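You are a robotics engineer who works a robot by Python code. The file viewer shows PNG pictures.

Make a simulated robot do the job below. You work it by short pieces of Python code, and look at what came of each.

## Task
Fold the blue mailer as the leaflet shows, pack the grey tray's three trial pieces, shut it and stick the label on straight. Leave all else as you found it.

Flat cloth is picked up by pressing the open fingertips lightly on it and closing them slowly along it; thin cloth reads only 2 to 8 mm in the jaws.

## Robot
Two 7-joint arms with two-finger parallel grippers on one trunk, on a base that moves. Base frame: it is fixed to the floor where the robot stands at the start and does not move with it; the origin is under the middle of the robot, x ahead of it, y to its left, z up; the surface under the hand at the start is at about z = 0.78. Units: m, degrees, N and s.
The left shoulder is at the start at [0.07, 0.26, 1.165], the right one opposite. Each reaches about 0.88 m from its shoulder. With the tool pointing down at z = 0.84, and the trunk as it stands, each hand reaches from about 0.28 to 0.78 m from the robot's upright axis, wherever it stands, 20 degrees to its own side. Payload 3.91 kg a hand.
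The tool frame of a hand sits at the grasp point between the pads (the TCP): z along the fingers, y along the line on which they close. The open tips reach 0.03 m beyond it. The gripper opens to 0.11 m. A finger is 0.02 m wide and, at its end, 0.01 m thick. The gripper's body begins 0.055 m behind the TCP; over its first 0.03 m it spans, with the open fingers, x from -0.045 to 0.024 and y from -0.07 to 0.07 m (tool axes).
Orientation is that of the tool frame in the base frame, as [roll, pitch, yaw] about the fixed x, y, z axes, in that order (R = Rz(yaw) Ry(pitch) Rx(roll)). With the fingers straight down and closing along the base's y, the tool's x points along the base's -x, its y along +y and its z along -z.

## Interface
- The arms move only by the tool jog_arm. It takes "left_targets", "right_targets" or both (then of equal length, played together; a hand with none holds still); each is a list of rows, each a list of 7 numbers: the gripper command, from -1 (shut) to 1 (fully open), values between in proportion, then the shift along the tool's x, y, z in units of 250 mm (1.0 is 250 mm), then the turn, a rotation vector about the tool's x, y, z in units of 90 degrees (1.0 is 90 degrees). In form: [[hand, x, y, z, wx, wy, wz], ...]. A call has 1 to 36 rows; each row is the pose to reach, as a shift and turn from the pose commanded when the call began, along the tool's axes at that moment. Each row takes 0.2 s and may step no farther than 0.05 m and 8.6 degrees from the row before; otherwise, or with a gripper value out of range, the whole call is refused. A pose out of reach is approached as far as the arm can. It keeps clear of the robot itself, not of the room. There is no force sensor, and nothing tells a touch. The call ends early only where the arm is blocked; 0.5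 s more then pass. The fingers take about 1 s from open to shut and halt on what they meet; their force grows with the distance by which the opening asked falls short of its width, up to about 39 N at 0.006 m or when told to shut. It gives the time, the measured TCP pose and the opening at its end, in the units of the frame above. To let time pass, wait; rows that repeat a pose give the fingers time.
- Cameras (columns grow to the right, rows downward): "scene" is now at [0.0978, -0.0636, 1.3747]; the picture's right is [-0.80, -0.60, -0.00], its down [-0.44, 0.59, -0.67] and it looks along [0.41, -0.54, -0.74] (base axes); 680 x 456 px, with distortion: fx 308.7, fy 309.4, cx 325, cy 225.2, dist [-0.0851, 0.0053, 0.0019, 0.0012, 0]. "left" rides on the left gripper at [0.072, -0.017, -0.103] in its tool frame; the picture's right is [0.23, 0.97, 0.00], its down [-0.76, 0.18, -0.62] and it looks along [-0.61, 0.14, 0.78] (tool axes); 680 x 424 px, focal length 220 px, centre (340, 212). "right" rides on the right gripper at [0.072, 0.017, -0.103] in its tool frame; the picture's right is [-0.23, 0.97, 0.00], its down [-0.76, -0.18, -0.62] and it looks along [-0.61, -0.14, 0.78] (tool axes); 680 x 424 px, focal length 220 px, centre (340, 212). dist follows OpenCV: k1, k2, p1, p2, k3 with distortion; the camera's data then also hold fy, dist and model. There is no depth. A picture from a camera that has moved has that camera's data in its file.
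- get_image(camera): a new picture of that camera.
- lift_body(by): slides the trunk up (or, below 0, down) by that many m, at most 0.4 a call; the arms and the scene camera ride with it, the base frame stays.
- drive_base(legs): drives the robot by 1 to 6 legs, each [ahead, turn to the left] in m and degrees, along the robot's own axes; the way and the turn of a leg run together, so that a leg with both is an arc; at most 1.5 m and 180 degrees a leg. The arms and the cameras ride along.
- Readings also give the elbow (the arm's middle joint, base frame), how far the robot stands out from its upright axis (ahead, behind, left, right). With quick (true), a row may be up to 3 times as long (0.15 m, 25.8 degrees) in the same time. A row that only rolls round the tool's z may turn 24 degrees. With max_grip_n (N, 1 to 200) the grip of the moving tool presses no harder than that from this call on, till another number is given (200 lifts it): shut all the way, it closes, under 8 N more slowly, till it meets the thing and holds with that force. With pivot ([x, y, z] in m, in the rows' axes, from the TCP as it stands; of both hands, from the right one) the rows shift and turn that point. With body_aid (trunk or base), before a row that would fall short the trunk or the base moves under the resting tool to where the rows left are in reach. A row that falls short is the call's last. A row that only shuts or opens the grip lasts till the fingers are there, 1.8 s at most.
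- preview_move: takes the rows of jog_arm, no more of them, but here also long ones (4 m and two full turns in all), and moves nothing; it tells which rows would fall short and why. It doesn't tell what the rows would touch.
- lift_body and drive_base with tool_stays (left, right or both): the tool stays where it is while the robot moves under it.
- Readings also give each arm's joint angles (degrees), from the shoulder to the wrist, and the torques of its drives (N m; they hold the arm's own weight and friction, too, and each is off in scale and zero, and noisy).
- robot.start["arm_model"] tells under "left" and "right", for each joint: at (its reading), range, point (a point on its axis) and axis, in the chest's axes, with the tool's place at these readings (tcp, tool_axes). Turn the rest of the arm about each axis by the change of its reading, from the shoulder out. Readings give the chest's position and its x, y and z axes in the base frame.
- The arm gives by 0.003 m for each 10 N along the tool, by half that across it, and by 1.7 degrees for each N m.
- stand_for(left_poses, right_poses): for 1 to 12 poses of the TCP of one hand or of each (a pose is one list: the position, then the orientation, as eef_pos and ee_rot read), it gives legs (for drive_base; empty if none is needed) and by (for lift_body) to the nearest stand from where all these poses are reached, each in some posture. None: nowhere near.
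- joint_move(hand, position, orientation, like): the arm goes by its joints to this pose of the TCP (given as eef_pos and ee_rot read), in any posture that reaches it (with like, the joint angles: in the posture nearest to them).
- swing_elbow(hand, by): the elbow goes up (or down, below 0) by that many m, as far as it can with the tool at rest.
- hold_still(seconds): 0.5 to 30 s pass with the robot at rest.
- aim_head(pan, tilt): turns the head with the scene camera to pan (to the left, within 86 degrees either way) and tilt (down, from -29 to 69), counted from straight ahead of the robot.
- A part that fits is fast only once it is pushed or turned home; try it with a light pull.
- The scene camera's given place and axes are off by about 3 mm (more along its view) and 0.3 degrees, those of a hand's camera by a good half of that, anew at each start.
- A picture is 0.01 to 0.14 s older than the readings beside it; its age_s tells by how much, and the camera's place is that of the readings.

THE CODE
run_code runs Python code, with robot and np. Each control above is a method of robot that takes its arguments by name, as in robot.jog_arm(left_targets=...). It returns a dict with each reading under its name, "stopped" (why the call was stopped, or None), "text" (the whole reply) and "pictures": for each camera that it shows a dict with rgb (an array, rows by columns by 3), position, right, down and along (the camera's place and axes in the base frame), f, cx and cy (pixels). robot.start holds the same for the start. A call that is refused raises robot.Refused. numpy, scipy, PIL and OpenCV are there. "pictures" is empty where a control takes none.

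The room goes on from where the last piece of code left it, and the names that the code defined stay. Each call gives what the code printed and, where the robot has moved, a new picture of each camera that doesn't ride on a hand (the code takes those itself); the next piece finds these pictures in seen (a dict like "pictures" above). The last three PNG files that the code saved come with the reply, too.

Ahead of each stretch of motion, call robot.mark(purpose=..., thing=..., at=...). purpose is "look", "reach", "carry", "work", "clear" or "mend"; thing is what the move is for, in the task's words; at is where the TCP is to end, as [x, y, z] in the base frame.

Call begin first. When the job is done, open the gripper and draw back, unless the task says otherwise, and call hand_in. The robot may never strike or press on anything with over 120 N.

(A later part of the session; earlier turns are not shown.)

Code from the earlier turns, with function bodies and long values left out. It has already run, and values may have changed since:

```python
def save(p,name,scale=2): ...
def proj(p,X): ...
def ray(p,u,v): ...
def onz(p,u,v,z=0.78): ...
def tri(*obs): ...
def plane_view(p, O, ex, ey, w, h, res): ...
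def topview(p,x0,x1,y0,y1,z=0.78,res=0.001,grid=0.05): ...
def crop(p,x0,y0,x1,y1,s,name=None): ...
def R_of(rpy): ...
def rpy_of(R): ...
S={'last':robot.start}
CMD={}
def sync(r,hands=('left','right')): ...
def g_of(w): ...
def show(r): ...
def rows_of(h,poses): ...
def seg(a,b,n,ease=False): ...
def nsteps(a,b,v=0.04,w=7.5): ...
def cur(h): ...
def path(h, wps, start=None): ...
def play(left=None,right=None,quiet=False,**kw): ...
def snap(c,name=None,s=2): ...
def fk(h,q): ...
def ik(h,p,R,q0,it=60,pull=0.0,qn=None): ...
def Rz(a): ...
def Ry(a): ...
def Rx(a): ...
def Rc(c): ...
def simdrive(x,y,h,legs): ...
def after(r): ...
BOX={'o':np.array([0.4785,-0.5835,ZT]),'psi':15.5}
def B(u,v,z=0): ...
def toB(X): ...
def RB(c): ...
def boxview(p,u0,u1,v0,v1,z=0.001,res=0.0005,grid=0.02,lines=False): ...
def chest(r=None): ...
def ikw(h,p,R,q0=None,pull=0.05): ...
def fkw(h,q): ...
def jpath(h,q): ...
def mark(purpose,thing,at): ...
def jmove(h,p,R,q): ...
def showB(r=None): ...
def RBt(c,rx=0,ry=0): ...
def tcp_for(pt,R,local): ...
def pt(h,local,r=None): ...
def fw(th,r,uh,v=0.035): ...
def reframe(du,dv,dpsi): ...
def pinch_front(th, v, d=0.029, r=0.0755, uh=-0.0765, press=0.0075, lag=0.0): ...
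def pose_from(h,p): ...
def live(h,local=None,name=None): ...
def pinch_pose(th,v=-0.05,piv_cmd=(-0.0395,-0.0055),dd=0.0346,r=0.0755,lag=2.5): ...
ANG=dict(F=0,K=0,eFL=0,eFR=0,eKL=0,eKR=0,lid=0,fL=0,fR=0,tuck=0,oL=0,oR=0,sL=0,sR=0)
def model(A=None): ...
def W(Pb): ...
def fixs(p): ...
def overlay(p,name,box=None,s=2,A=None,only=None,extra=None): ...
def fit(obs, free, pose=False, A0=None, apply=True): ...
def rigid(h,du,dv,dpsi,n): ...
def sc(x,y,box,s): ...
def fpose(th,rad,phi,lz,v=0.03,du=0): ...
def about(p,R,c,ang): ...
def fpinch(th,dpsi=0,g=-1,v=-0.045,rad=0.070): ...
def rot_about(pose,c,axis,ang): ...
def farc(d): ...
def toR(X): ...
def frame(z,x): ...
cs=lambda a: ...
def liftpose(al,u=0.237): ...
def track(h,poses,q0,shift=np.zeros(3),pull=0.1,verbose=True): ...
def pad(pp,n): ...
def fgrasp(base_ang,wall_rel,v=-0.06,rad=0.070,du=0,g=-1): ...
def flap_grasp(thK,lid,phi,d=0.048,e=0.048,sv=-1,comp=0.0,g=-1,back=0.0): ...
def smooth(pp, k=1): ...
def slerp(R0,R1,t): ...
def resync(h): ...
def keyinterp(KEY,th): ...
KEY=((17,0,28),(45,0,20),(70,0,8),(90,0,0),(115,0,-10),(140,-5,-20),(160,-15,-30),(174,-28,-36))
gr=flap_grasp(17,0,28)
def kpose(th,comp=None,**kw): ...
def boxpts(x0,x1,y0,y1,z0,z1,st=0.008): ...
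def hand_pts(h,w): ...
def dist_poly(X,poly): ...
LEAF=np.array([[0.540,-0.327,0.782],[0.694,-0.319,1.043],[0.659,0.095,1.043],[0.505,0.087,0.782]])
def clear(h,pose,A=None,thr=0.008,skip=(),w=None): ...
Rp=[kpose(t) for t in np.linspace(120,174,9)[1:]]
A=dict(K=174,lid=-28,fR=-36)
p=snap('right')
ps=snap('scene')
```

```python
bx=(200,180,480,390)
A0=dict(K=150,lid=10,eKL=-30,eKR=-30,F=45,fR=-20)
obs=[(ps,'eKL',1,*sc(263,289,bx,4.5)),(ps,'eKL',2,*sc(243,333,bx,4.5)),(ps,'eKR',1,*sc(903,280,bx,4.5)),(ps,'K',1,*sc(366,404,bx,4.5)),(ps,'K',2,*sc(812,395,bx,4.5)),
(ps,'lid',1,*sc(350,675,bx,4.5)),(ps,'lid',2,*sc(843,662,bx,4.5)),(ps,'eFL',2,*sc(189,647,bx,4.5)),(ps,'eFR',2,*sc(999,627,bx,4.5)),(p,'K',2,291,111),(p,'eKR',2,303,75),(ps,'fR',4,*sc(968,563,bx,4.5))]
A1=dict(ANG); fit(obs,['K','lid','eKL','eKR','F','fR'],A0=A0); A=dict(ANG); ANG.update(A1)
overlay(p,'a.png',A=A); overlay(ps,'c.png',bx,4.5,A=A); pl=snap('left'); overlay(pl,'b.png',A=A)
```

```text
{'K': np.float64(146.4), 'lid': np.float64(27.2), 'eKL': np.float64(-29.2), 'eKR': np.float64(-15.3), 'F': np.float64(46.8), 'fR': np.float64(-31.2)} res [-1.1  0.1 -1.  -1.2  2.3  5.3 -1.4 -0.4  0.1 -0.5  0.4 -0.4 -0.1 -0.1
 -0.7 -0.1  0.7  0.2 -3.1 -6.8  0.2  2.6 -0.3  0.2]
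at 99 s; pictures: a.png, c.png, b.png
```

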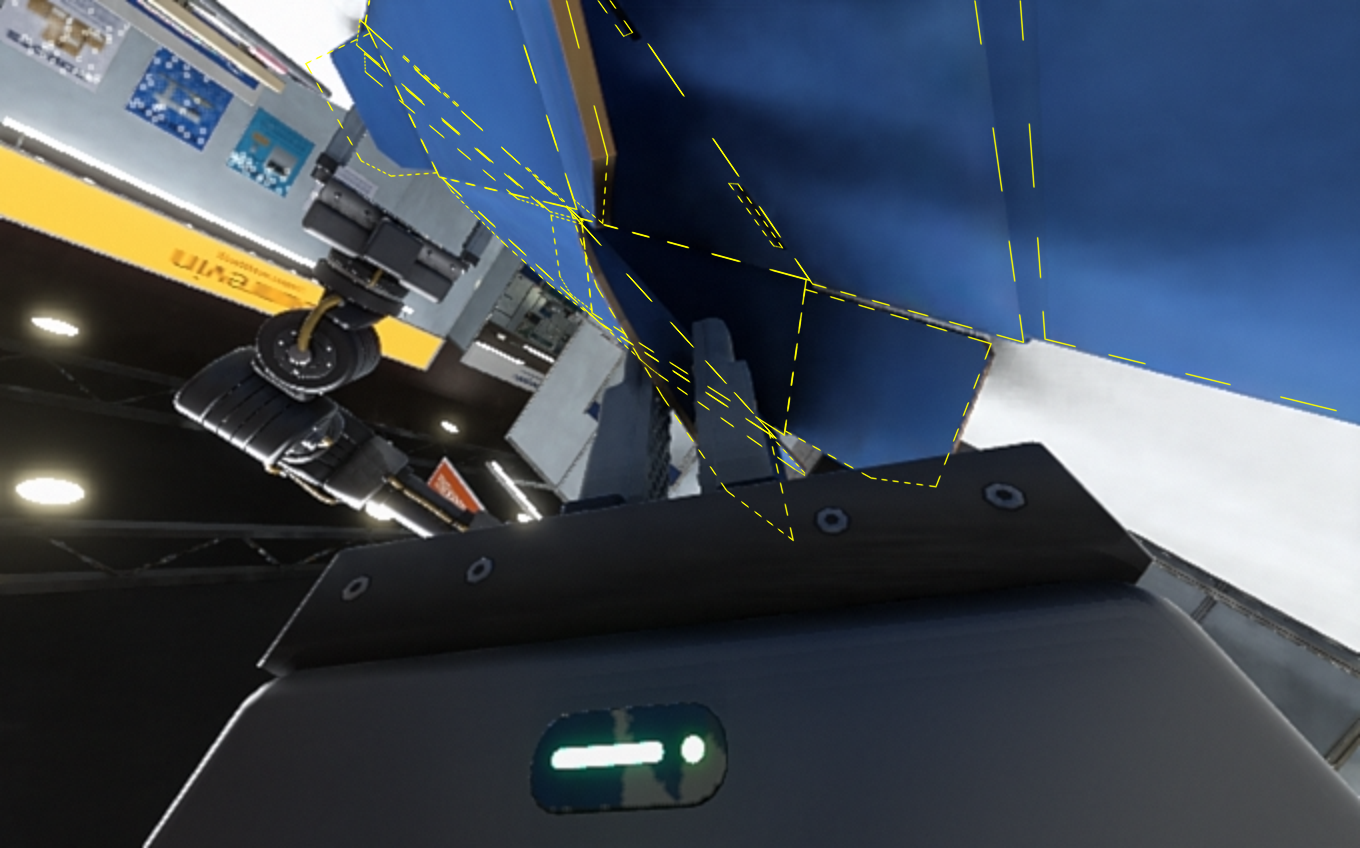

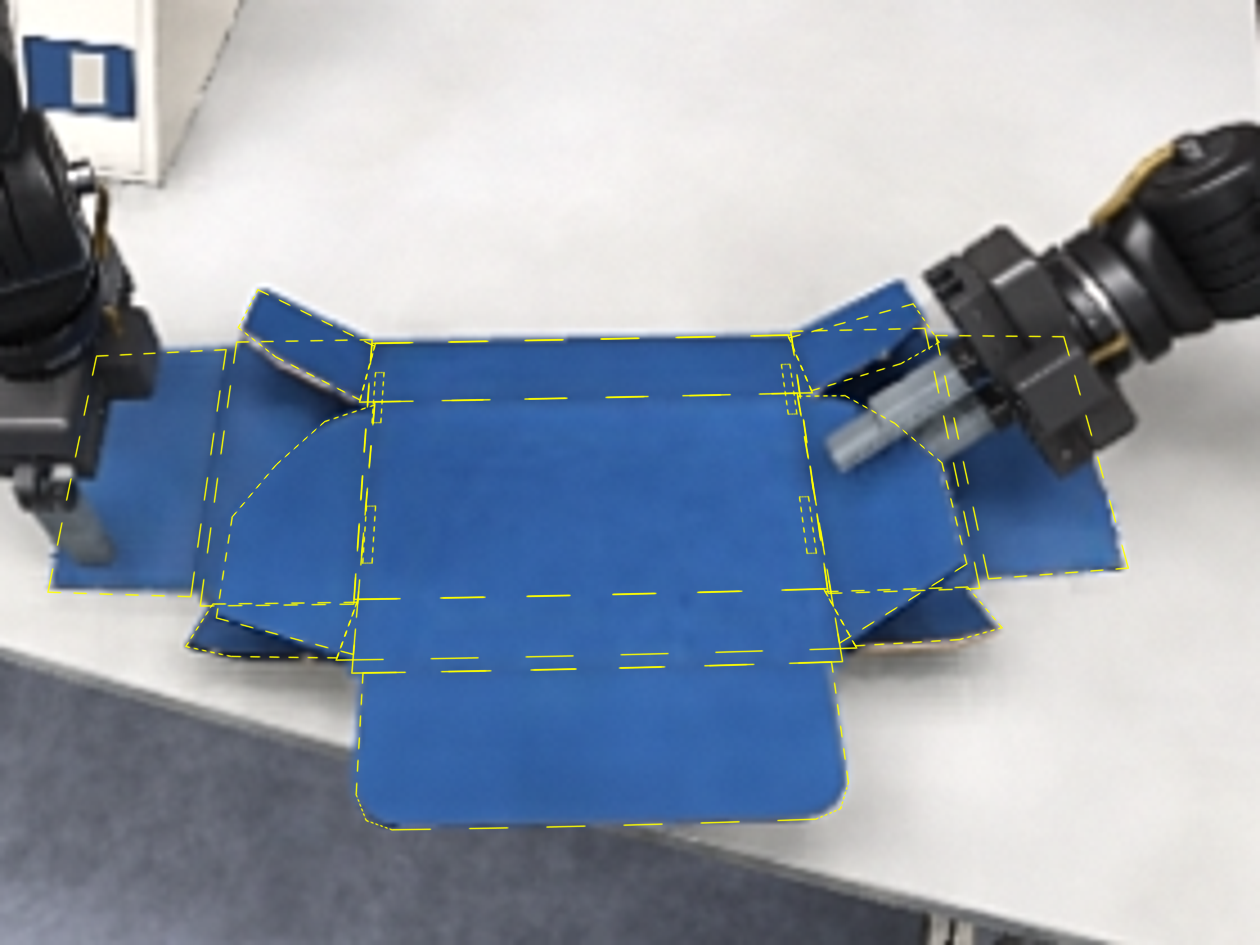

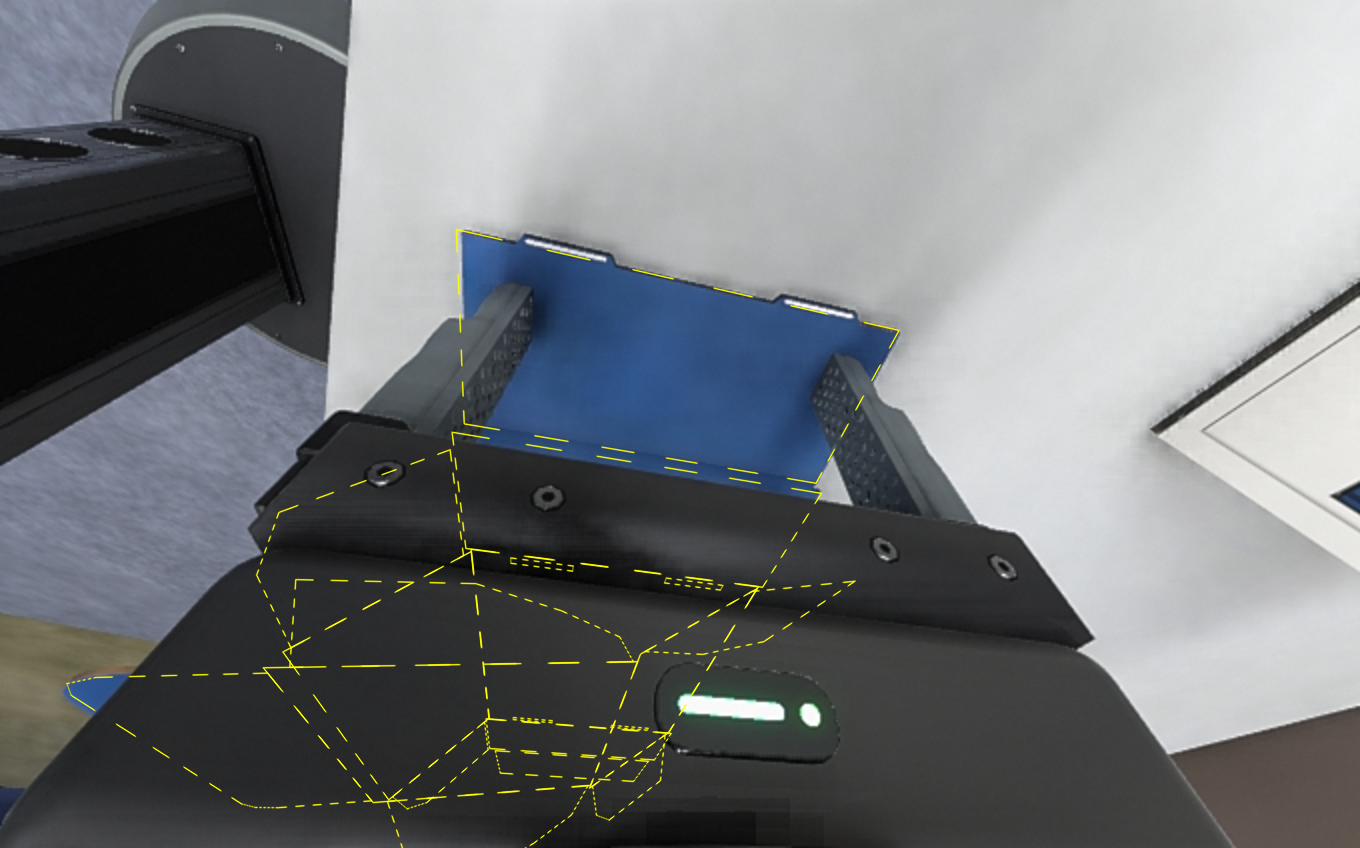

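```python
Rp=[kpose(t) for t in np.linspace(174,88,14)[1:]]
mark("work","back wall of the blue mailer",Rp[-1][0])
r=play(right=Rp); A=dict(K=88,lid=0,fR=0); p=snap('right'); overlay(p,'a.png',A=A); live('right')
ps=snap('scene'); bx=(200,130,480,340); overlay(ps,'c.png',bx,4.5,A=A)
```

```text
t 103.0 stopped None
  left [0.3599, -0.3839, 0.8136] [180.0, 0.1, 103.7] w 0.0999 err mm [ 3.  -0.3 10.1] deg [-0.1 -0.  -1. ]
     q [81.8, 31.7, -114.2, 101.4, -63.1, -12.1, 68.5] tq [13.99, 1.02, 1.63, -1.72, 0.56, -0.81, 0.6] elb [0.2457, -0.2056, 1.1868]
  right [0.5394, -0.7572, 0.9057] [70.1, 87.9, 174.1] w 0.002 err mm [ 0.   1.9 -1.2] deg [0.7 0.2 0.1]
     q [52.9, 39.0, -82.7, 67.0, -11.7, 62.6, 49.2] tq [22.55, 5.95, 8.57, 2.22, 1.0, 0.2, -0.04] elb [0.3805, -1.112, 1.0616]
  base [-0.0446, -0.7252, 13.4] chest [-0.0457, -0.7251, 1.2462] out [0.616, 0.284, 0.512, 0.546]
  live right tcp [  80.7 -156.5  125.8] err [-0.6 -1.  -1.1] [ 0.6 -0.1  0.2]
at 103 s; pictures: scene, a.png, c.png
```

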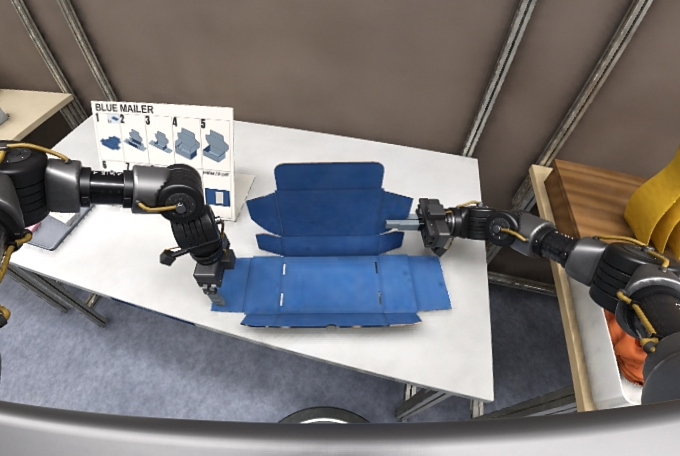

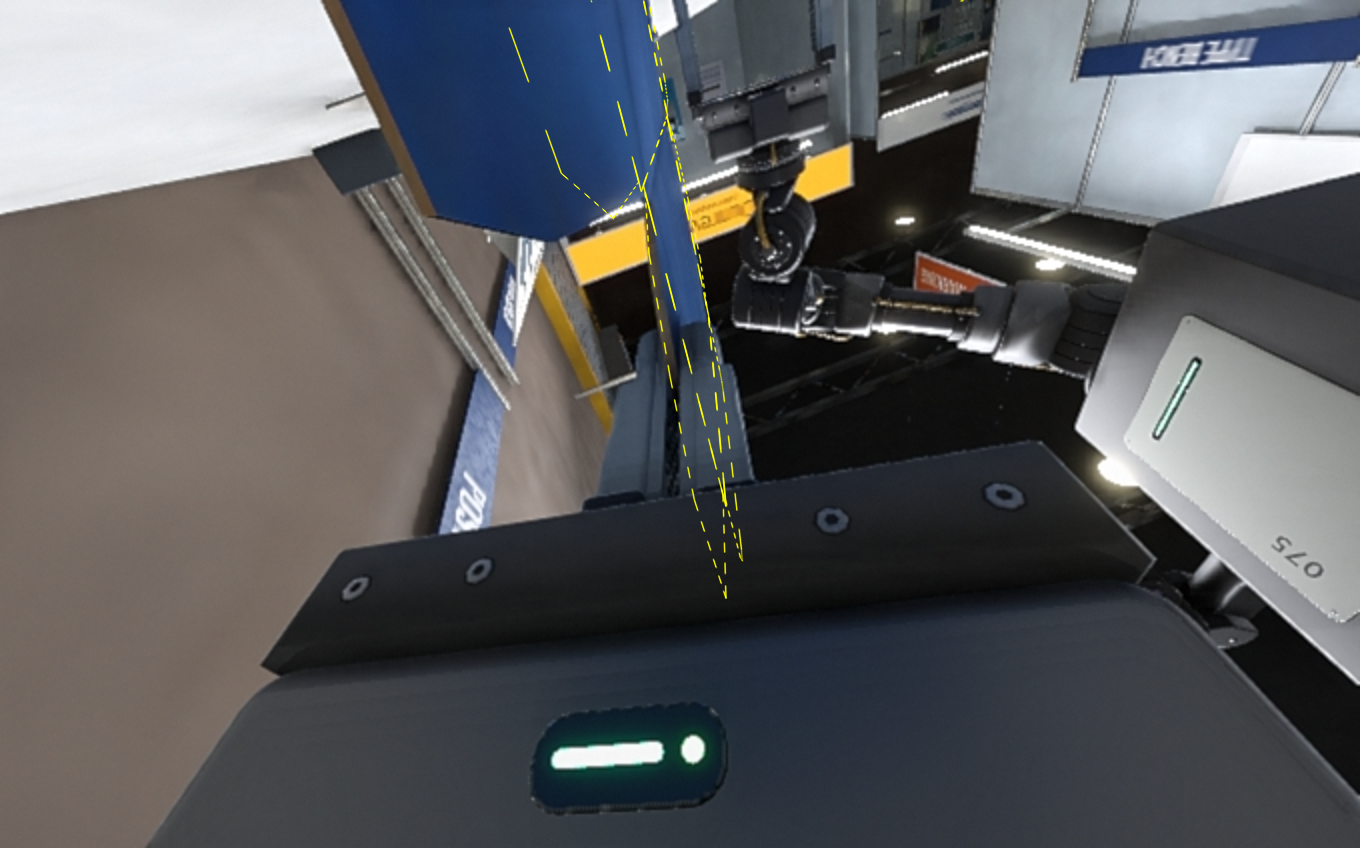

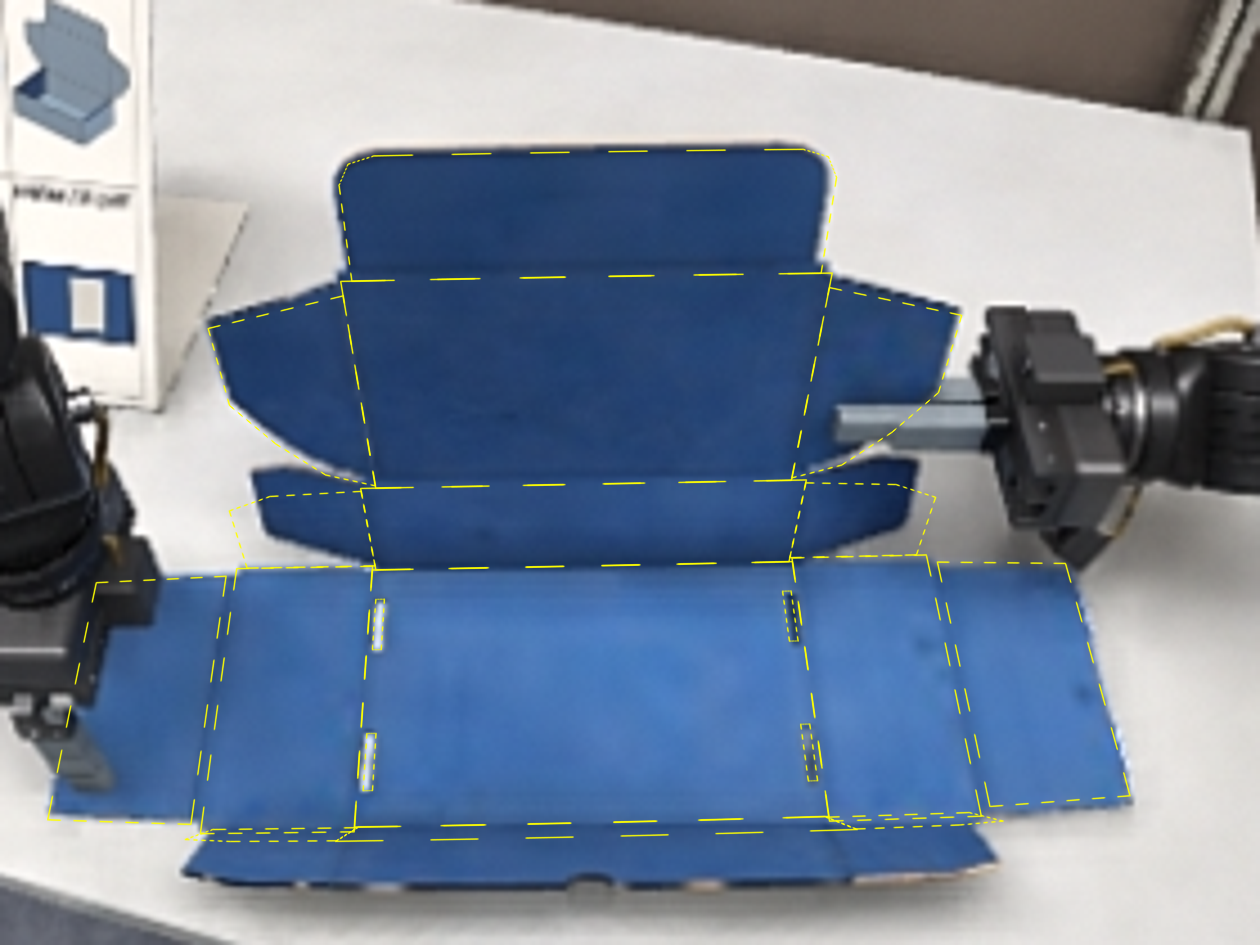

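```python
fg=lambda *a,**k: flap_grasp(*a,d=0.051,e=0.0455,**k)
Rp=[fg(86,-5,-1,comp=0.002),fg(84,-10,-3,comp=0.002),fg(82,-15,-5,comp=0.002),fg(80,-19,-6,comp=0.002),fg(78,-17,-6,comp=0.002)]
Rp+=[fg(77,-14,-6,g=g_of(0.03)),fg(76,-13,-6,g=g_of(0.05),back=0.005),fg(76,-13,-6,g=g_of(0.05),back=0.03),fg(76,-13,-6,g=g_of(0.05),back=0.06)]
mark("clear","lid flap of the blue mailer",Rp[-1][0])
r=play(right=Rp); A=dict(K=72,lid=-8,fR=-5,eKL=-18,eKR=-18,F=46); p=snap('right'); overlay(p,'a.png',A=A); live('right')
ps=snap('scene'); bx=(200,130,480,340); overlay(ps,'c.png',bx,4.5,A=A)
```

```text
t 105.3 stopped None
  left [0.3601, -0.3841, 0.8136] [180.0, 0.1, 103.8] w 0.0999 err mm [ 3.2 -0.5 10.1] deg [-0.1 -0.  -0.9]
     q [81.8, 31.7, -114.2, 101.3, -63.1, -12.1, 68.5] tq [13.95, 1.01, 1.46, -1.91, 0.58, -0.72, 0.43] elb [0.2457, -0.2056, 1.1868]
  right [0.5999, -0.8014, 0.8928] [84.6, 63.2, -164.8] w 0.0495 err mm [-0.4  3.1 -1.9] deg [-0.2 -0.3 -0. ]
     q [59.7, 22.7, -93.9, 22.4, -16.0, 97.6, 69.1] tq [27.68, 2.41, 4.35, 0.52, 0.6, 0.61, -0.12] elb [0.417, -1.0018, 1.0636]
  base [-0.0446, -0.7252, 13.4] chest [-0.0457, -0.7255, 1.2462] out [0.687, 0.284, 0.511, 0.458]
  live right tcp [ 130.3 -212.3  112.9] err [ 1.7  2.5 -1.9] [-0.3 -0.   0.2]
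at 105 s; pictures: scene, a.png, c.png
```

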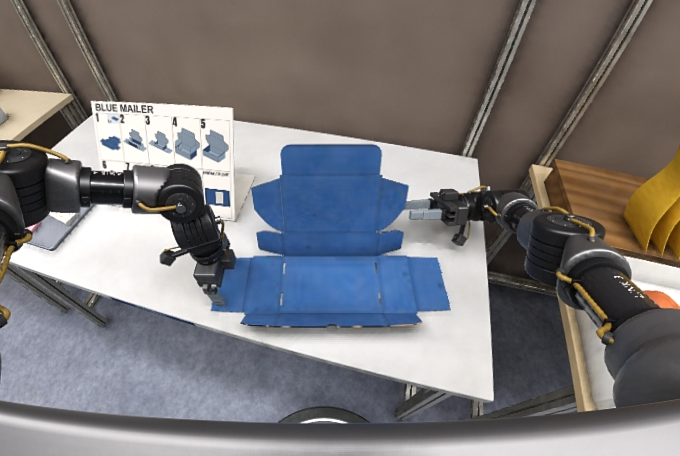

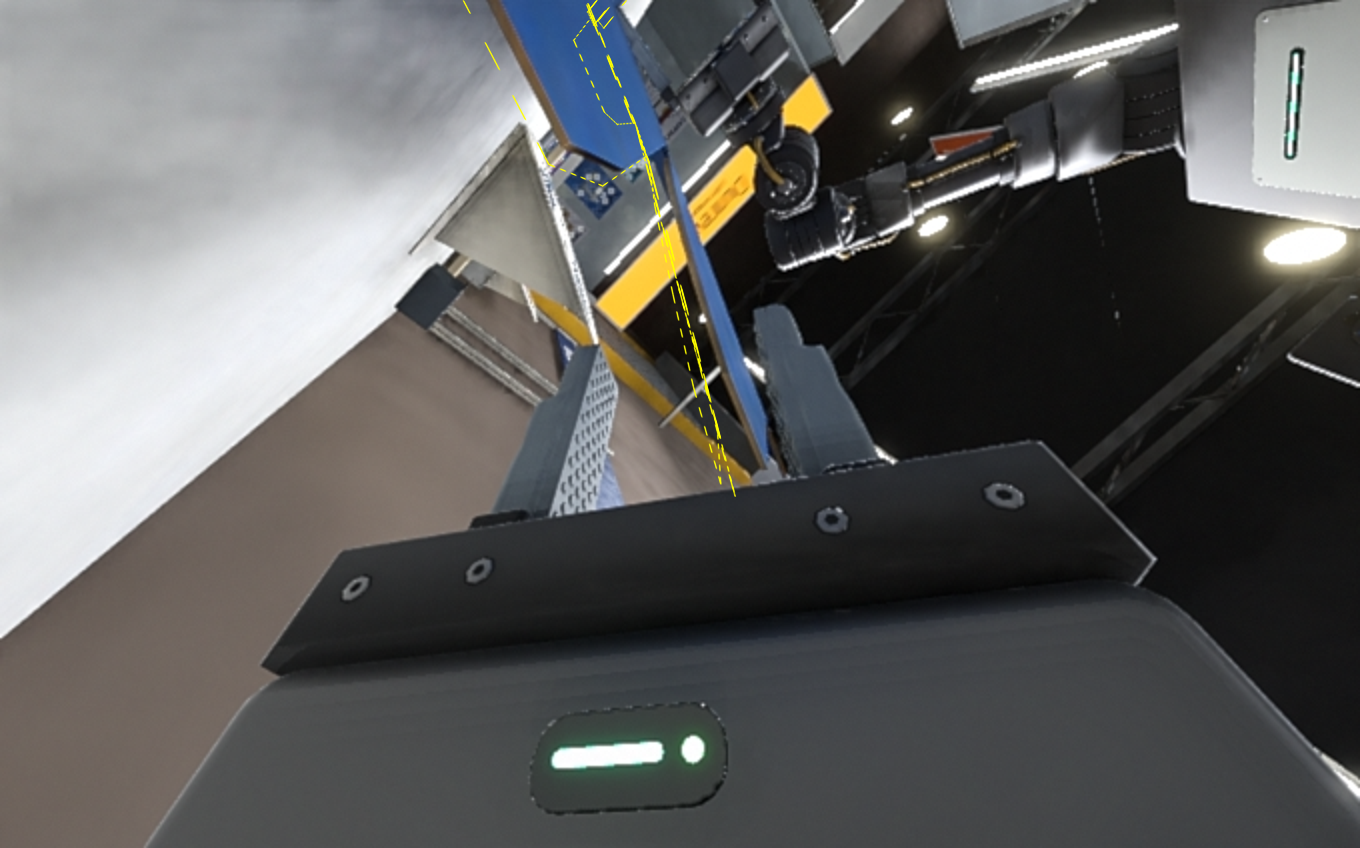

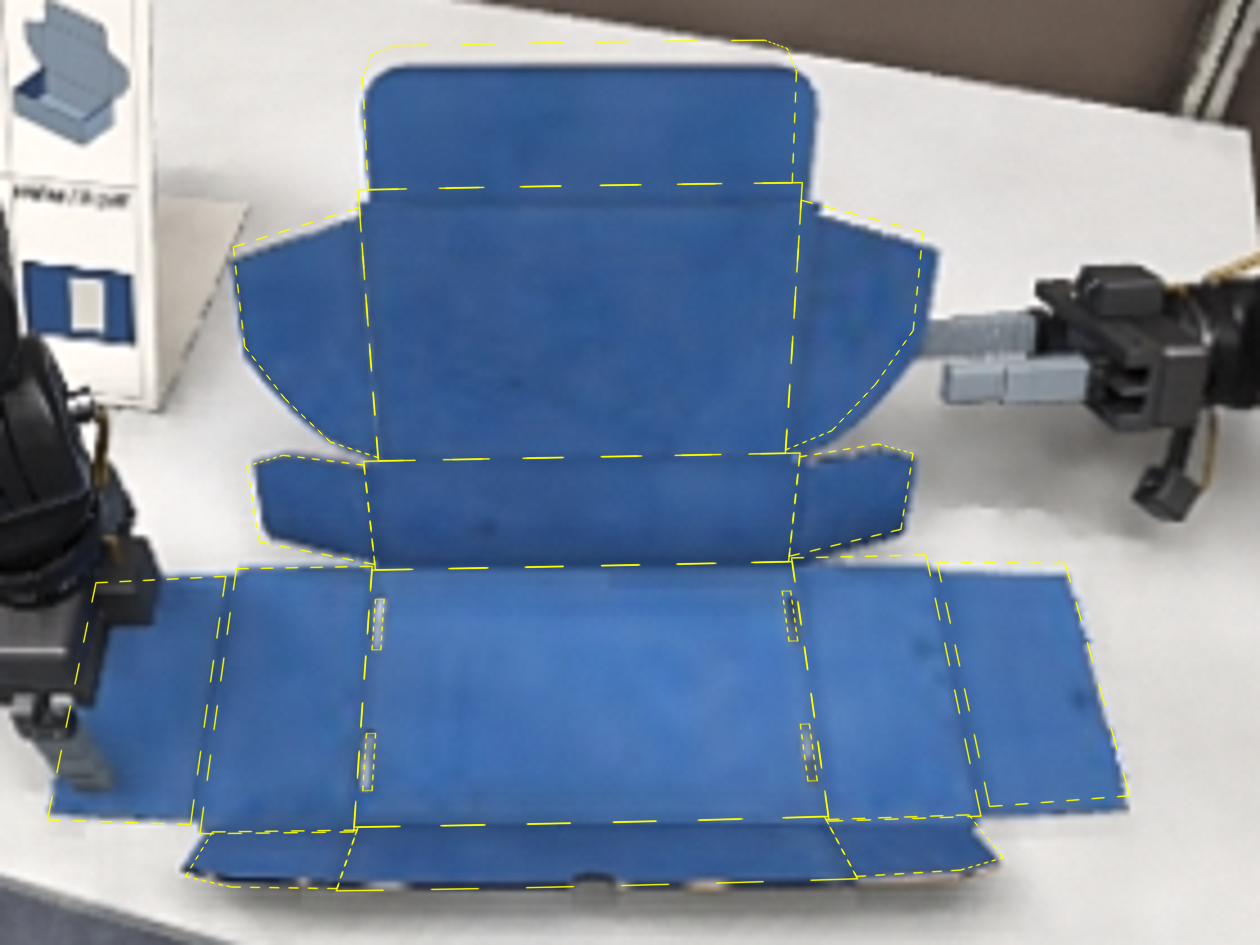

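```python
obs=[(ps,'iR',1,*sc(1067,574,bx,4.5)),(ps,'iR',2,*sc(1130,809,bx,4.5)),(ps,'iL',2,*sc(50,816,bx,4.5)),(ps,'eKR',2,*sc(914,456,bx,4.5)),(ps,'eKL',2,*sc(254,464,bx,4.5)),(ps,'eKR',1,*sc(905,532,bx,4.5)),(ps,'eKL',1,*sc(263,534,bx,4.5)),
(ps,'fR',4,*sc(938,252,bx,4.5)),(ps,'fL',4,*sc(230,261,bx,4.5)),(ps,'lid',1,*sc(361,203,bx,4.5)),(ps,'lid',2,*sc(820,203,bx,4.5)),(ps,'eFL',2,*sc(184,873,bx,4.5)),(ps,'eFR',2,*sc(997,865,bx,4.5)),(p,'eKR',2,285,74),(p,'K',2,333,74)]
fit(obs,['K','lid','eKL','eKR','F','fR'],pose=True,A0=A); overlay(ps,'c.png',bx,4.5); overlay(p,'a.png')
def earpose(wall,sv,phi,s=0.022,e=0.056,off=0.011,b=None,x=None,th=None):
    su=1 if wall=='K' else -1; c,sn=cs(ANG[wall] if th is None else th)
    er=np.array([su*c,0,sn]); n=np.array([-su*sn,0,c]); V=np.array([0,sv,0.])
    c,sn=cs(phi); ee=V*c+n*sn; nin=n*c-V*sn
    tip=np.array([su*0.0765,sv*0.118,0.0015])+s*er+e*ee-off*nin
    bb=b[0]*n+b[1]*er+b[2]*V; xx=x[0]*n+x[1]*er+x[2]*V
    R=frame(-bb,xx); return (B(*tip)-0.022*R[:,2],R,-1)
EK=np.array([[-30,0.0,0.68,0.73],[0,0.08,0.68,0.73],[40,0.3,0.68,0.67],[90,0.55,0.66,0.52],[130,0.70,0.62,0.36],[162,0.76,0.58,0.28]])
def ek(phi,sv=-1,**k):
    _,*b=keyinterp(EK,phi); t=np.clip(phi/160,0,1)
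    return earpose('K',sv,phi,b=b,x=[-0.3*t,-(1-t)*0.7,0.7],**k)
for ph in (-35,-18,0,30,60,90,120,145,162):
    print(ph,clear('right',ek(ph),dict(eKR=max(ph,-18)),thr=0.010,skip=('f+/eKR','f-/eKR'),w=0.001))
track('right',[ek(ph) for ph in (-35,0,40,90,130,162)],S['last']['right_joint angles']);
```

```text
{'K': np.float64(75.0), 'lid': np.float64(-4.7), 'eKL': np.float64(-20.8), 'eKR': np.float64(-19.5), 'F': np.float64(47.5), 'fR': np.float64(-4.9), 'du': np.float64(-2.5), 'dv': np.float64(0.1), 'dpsi': np.float64(-1.0)} res [ 0.7  0.   0.2  0.  -0.9 -0.1  0.8  1.1 -0.3 -0.3 -0.2  0.5  0.5  0.4
  0.1 -0.1  0.4 -0.3 -0.6  0.5 -1.   0.1 -0.6 -0.3  1.   0.4 -0.   0.5
  0.2  0.3]
-35 ['f+/table -0', 'f-/table -3']
-18 ['f+/table 3', 'f-/table 1']
0 ['f+/table 8', 'f+/oR 8', 'f-/table 5']
30 []
60 []
90 []
120 []
145 []
162 []
    [  73   22 -116   44  -34   56   49] 0.0
    [  69   33 -100   62  -43   39   43] 0.0
    [ 61  46 -88  90 -39   9  44] 0.0
    [ 55  46 -85 110 -35 -25  37] 0.0
    [ 53  37 -84 113 -37 -49  29] 0.0
    [ 51  31 -83 109 -36 -57  16] 0.0
at 105 s; pictures: c.png, a.png
```

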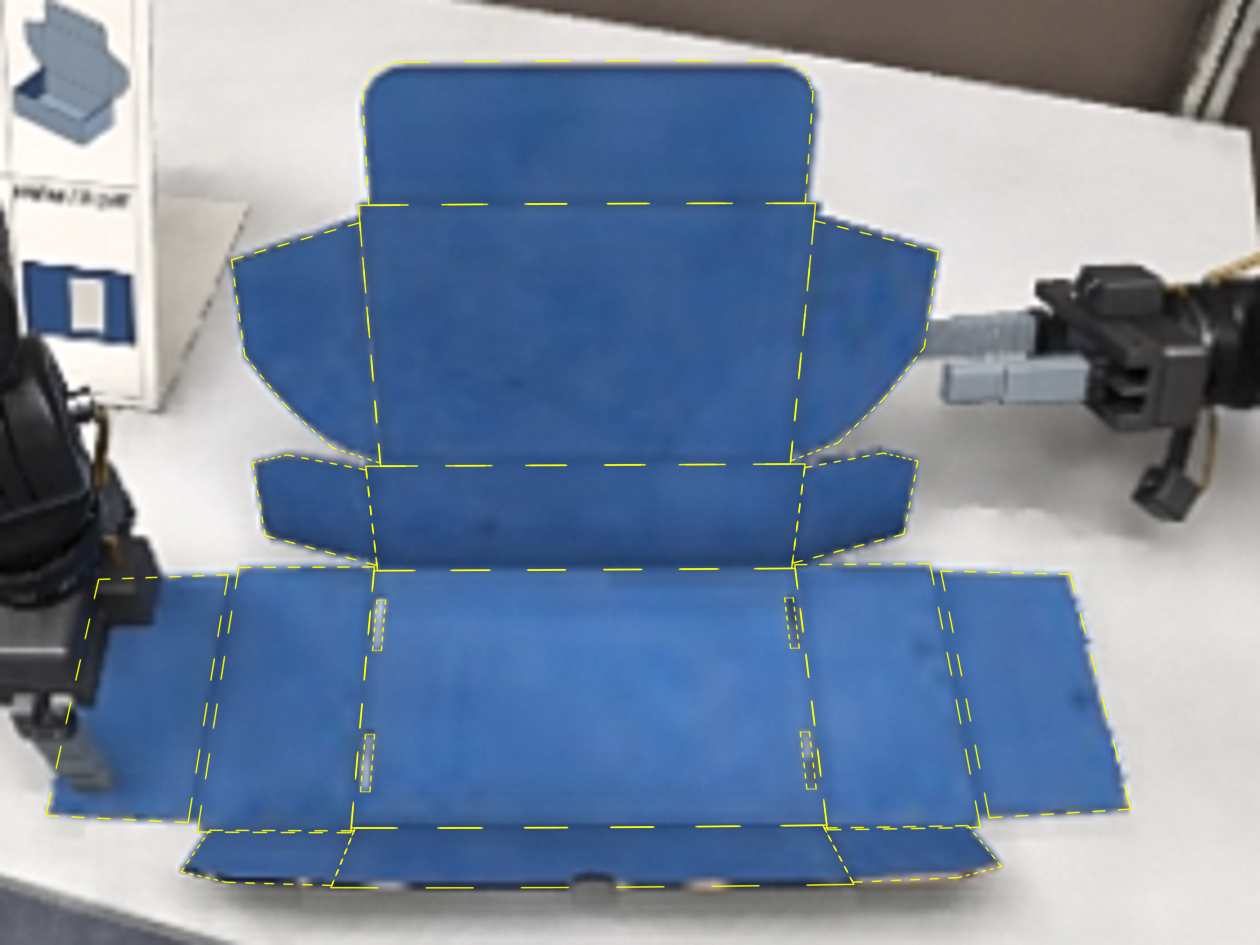

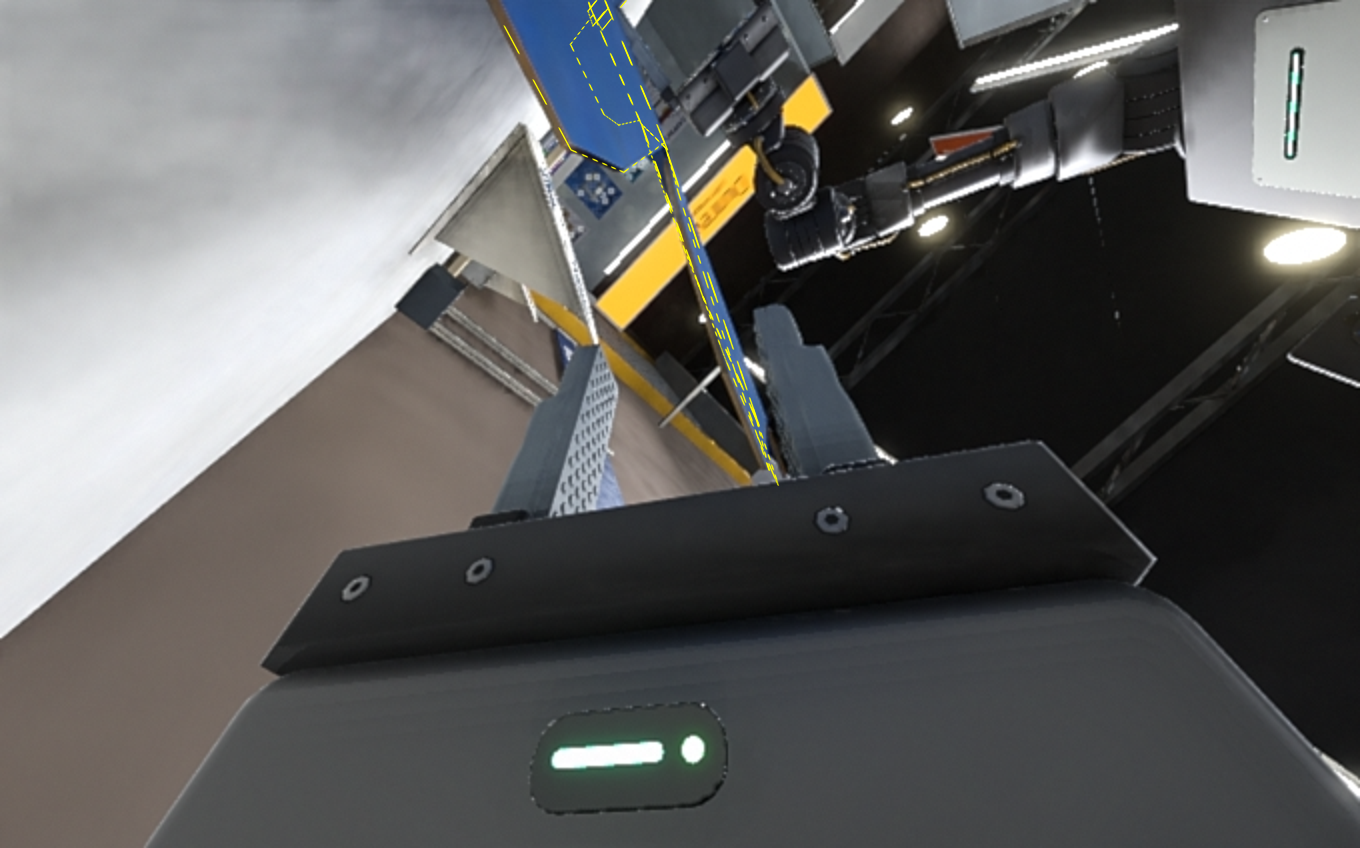

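```python
def ek(phi,sv=-1,**k):
    _,*b=keyinterp(EK,phi); t=np.clip(phi/160,0,1)
    k.setdefault('s',np.interp(phi,[-35,30,120],[0.043,0.031,0.02]))
    return earpose('K',sv,phi,b=b,x=[-0.3*t,-(1-t)*0.7,0.7],**k)
def dense(pp,start,v=0.04):
    return path(None,[(p,R,g,v) for p,R,g in pp],start=start)
def check(h,pp,A=None,thr=0.006,skip=(),w=None):
    for i,q in enumerate(pp):
        c=clear(h,q,A(i) if callable(A) else A,thr,skip,w)
        if c: print('  row',i,c)
resync('right')
st=ek(-34); via=(st[0]-0.045*st[1][:,2]+Rz(BOX['psi'])@np.array([0,-0.012,-0.005]),slerp(CMD['right'][1],st[1],0.85),-1)
app=smooth([cur('right')]+dense([via,st],cur('right'),0.025))[1:]
check('right',app)
sw=dense([ek(ph) for ph in (-22,-8,8,25,42,60,78,95,112,128,143,158)],st)+[ek(158)]
print(len(app),len(sw),robot.preview_move(right_targets=rows_of('right',app+sw))['text'])
mark("work","back right ear of the blue mailer",sw[-1][0])
r=play(right=app+sw); A=dict(eKR=158); p=snap('right'); overlay(p,'a.png',A=A); live('right')
ps=snap('scene'); overlay(ps,'c.png',bx,4.5,A=A)
```

```text
row 7 ['f+/eKR 3']
  row 8 ['f+/eKR 0']
9 18 every row is in reach
t 111.1 stopped None
  left [0.3601, -0.3841, 0.8136] [-179.9, 0.1, 103.9] w 0.0999 err mm [ 3.2 -0.5 10.1] deg [-0.1  0.1 -0.8]
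     q [81.7, 31.7, -114.2, 101.2, -63.0, -12.1, 68.6] tq [14.08, 0.75, 1.4, -1.47, 0.6, -0.47, 0.48] elb [0.2457, -0.2056, 1.1868]
  right [0.4729, -0.6969, 0.8282] [-139.9, 4.9, -55.6] w 0.0001 err mm [-1.9 -1.9  2.5] deg [-0.  -0.1 -0.2]
     q [79.1, 23.6, -124.4, 110.7, -21.0, -52.1, 41.9] tq [23.83, -0.81, 7.14, 2.44, 0.89, -0.49, -0.11] elb [0.4532, -1.0019, 1.1646]
  base [-0.0446, -0.7252, 13.4] chest [-0.0452, -0.727, 1.2473] out [0.542, 0.284, 0.511, 0.465]
  live right tcp [ 35.5 -79.   49.9] err [-3.4 -2.4  4.2] [-0.4 -0.1 -0.3]
at 111 s; pictures: scene, a.png, c.png
```

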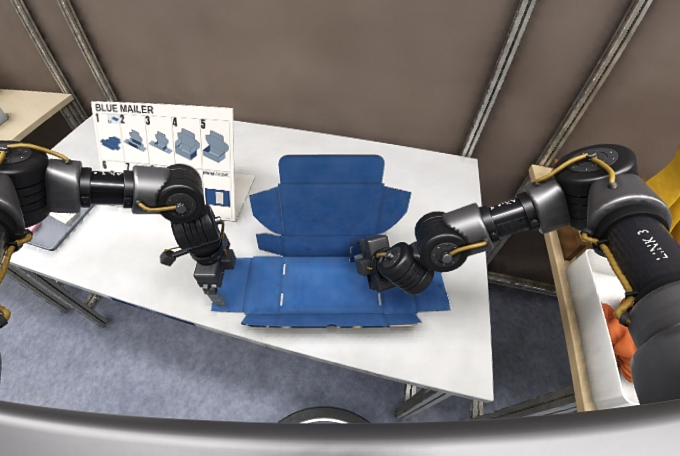

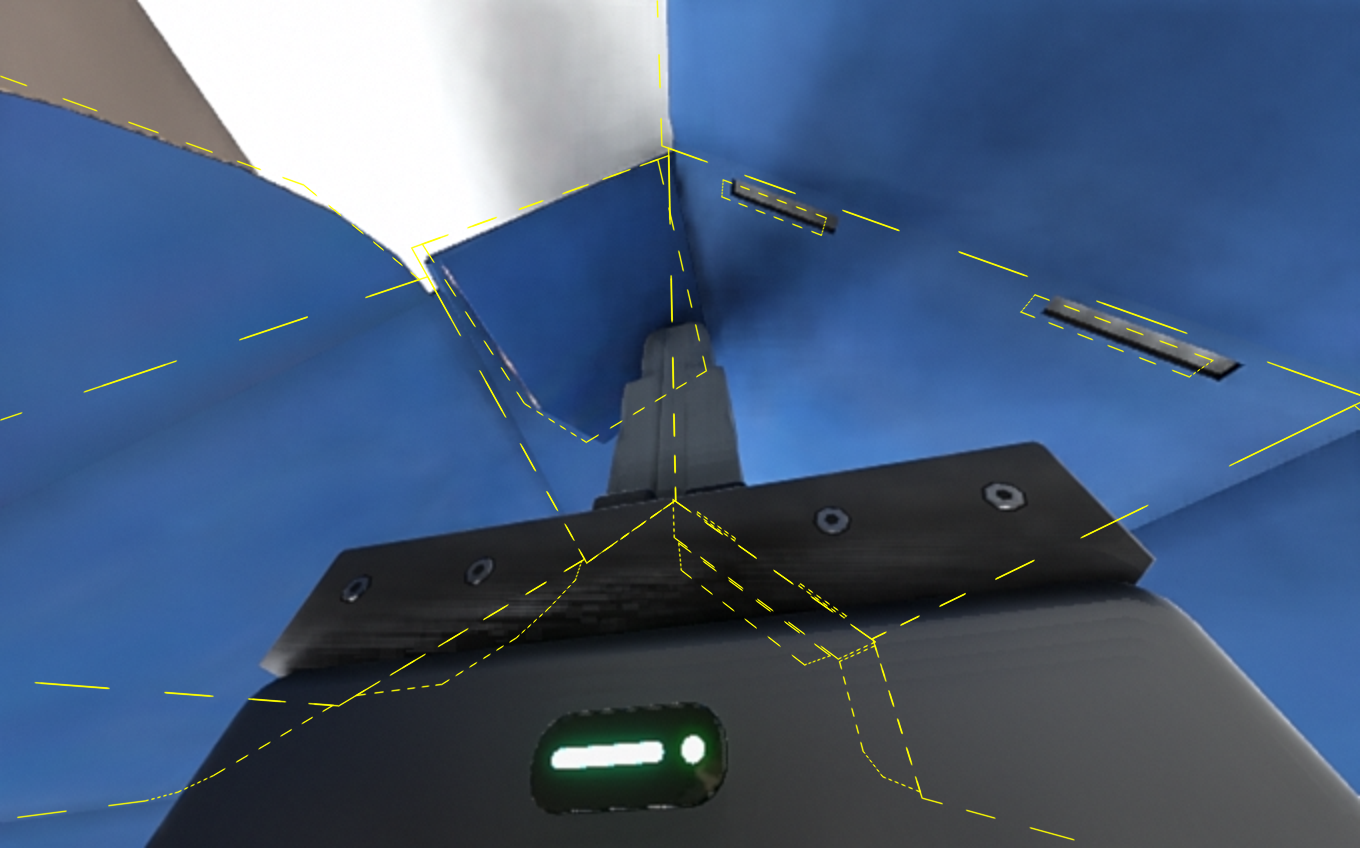

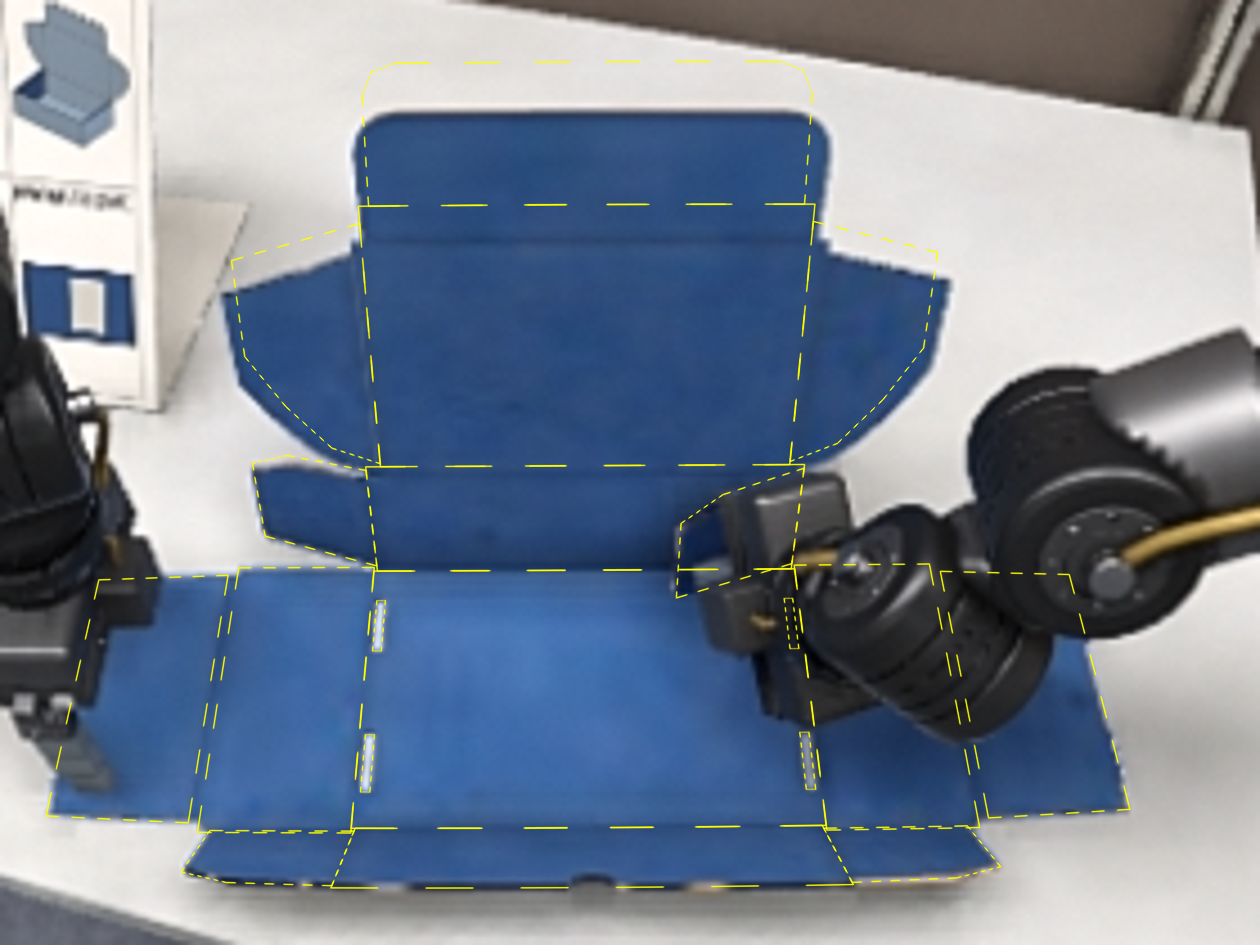

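```python
resync('right')
ANG.update(K=81,lid=-5)
EK=np.array([[-30,0.0,0.68,0.73],[0,0.08,0.68,0.73],[40,0.3,0.68,0.67],[90,0.55,0.66,0.52],[130,0.68,0.64,0.36],[162,0.72,0.63,0.28],[175,0.73,0.63,0.26]])
pp=dense([ek(163),ek(171)],cur('right'),0.01)+[ek(171)]
check('right',pp,dict(eKR=171),skip=('f+/eKR','f-/eKR'))
bk=dense([ek(ph) for ph in (150,128,106,85,62)],pp[-1])
up=(bk[-1][0]-0.05*bk[-1][1][:,2]+B(-0.02,0,0)-B(0,0,0),bk[-1][1],-1)
bk+=dense([up],bk[-1],0.03)
mark("work","back right ear of the blue mailer",pp[-1][0])
r=play(right=pp,quiet=True); p=snap('right'); overlay(p,'b.png',A=dict(eKR=171))
mark("clear","back right ear of the blue mailer",bk[-1][0])
r=play(right=bk); A=dict(eKR=85); p=snap('right'); overlay(p,'a.png',A=A); live('right')
ps=snap('scene'); overlay(ps,'c.png',bx,4.5,A=A)
```

```text
row 2 ['f-/K 5']
  row 3 ['f-/K 5']
t 114.8 stopped None
  left [0.3604, -0.384, 0.8136] [-180.0, 0.1, 104.6] w 0.0999 err mm [ 3.5 -0.4 10.1] deg [-0.1 -0.  -0.1]
     q [82.0, 31.8, -114.0, 101.6, -63.4, -12.0, 69.4] tq [14.65, 0.42, 1.41, -0.85, 0.47, -0.83, 0.29] elb [0.2448, -0.2066, 1.1841]
  right [0.4639, -0.8229, 0.8647] [-158.1, 38.1, -69.7] w 0.0001 err mm [ 2.8  0.3 -3.3] deg [ 0.2 -0.1 -0.1]
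     q [82.0, 53.7, -123.6, 114.7, -11.1, -9.3, 45.2] tq [19.18, 0.38, 7.91, 2.9, 1.11, 0.11, -0.03] elb [0.3858, -1.1884, 1.1912]
  base [-0.0446, -0.7252, 13.4] chest [-0.0454, -0.7251, 1.2458] out [0.542, 0.284, 0.512, 0.631]
  live right tcp [  -0.9 -199.1   85.5] err [ 3.9 -1.2 -2.5] [ 0.  -0.2 -0.1]
at 115 s; pictures: scene, b.png, a.png, c.png
```

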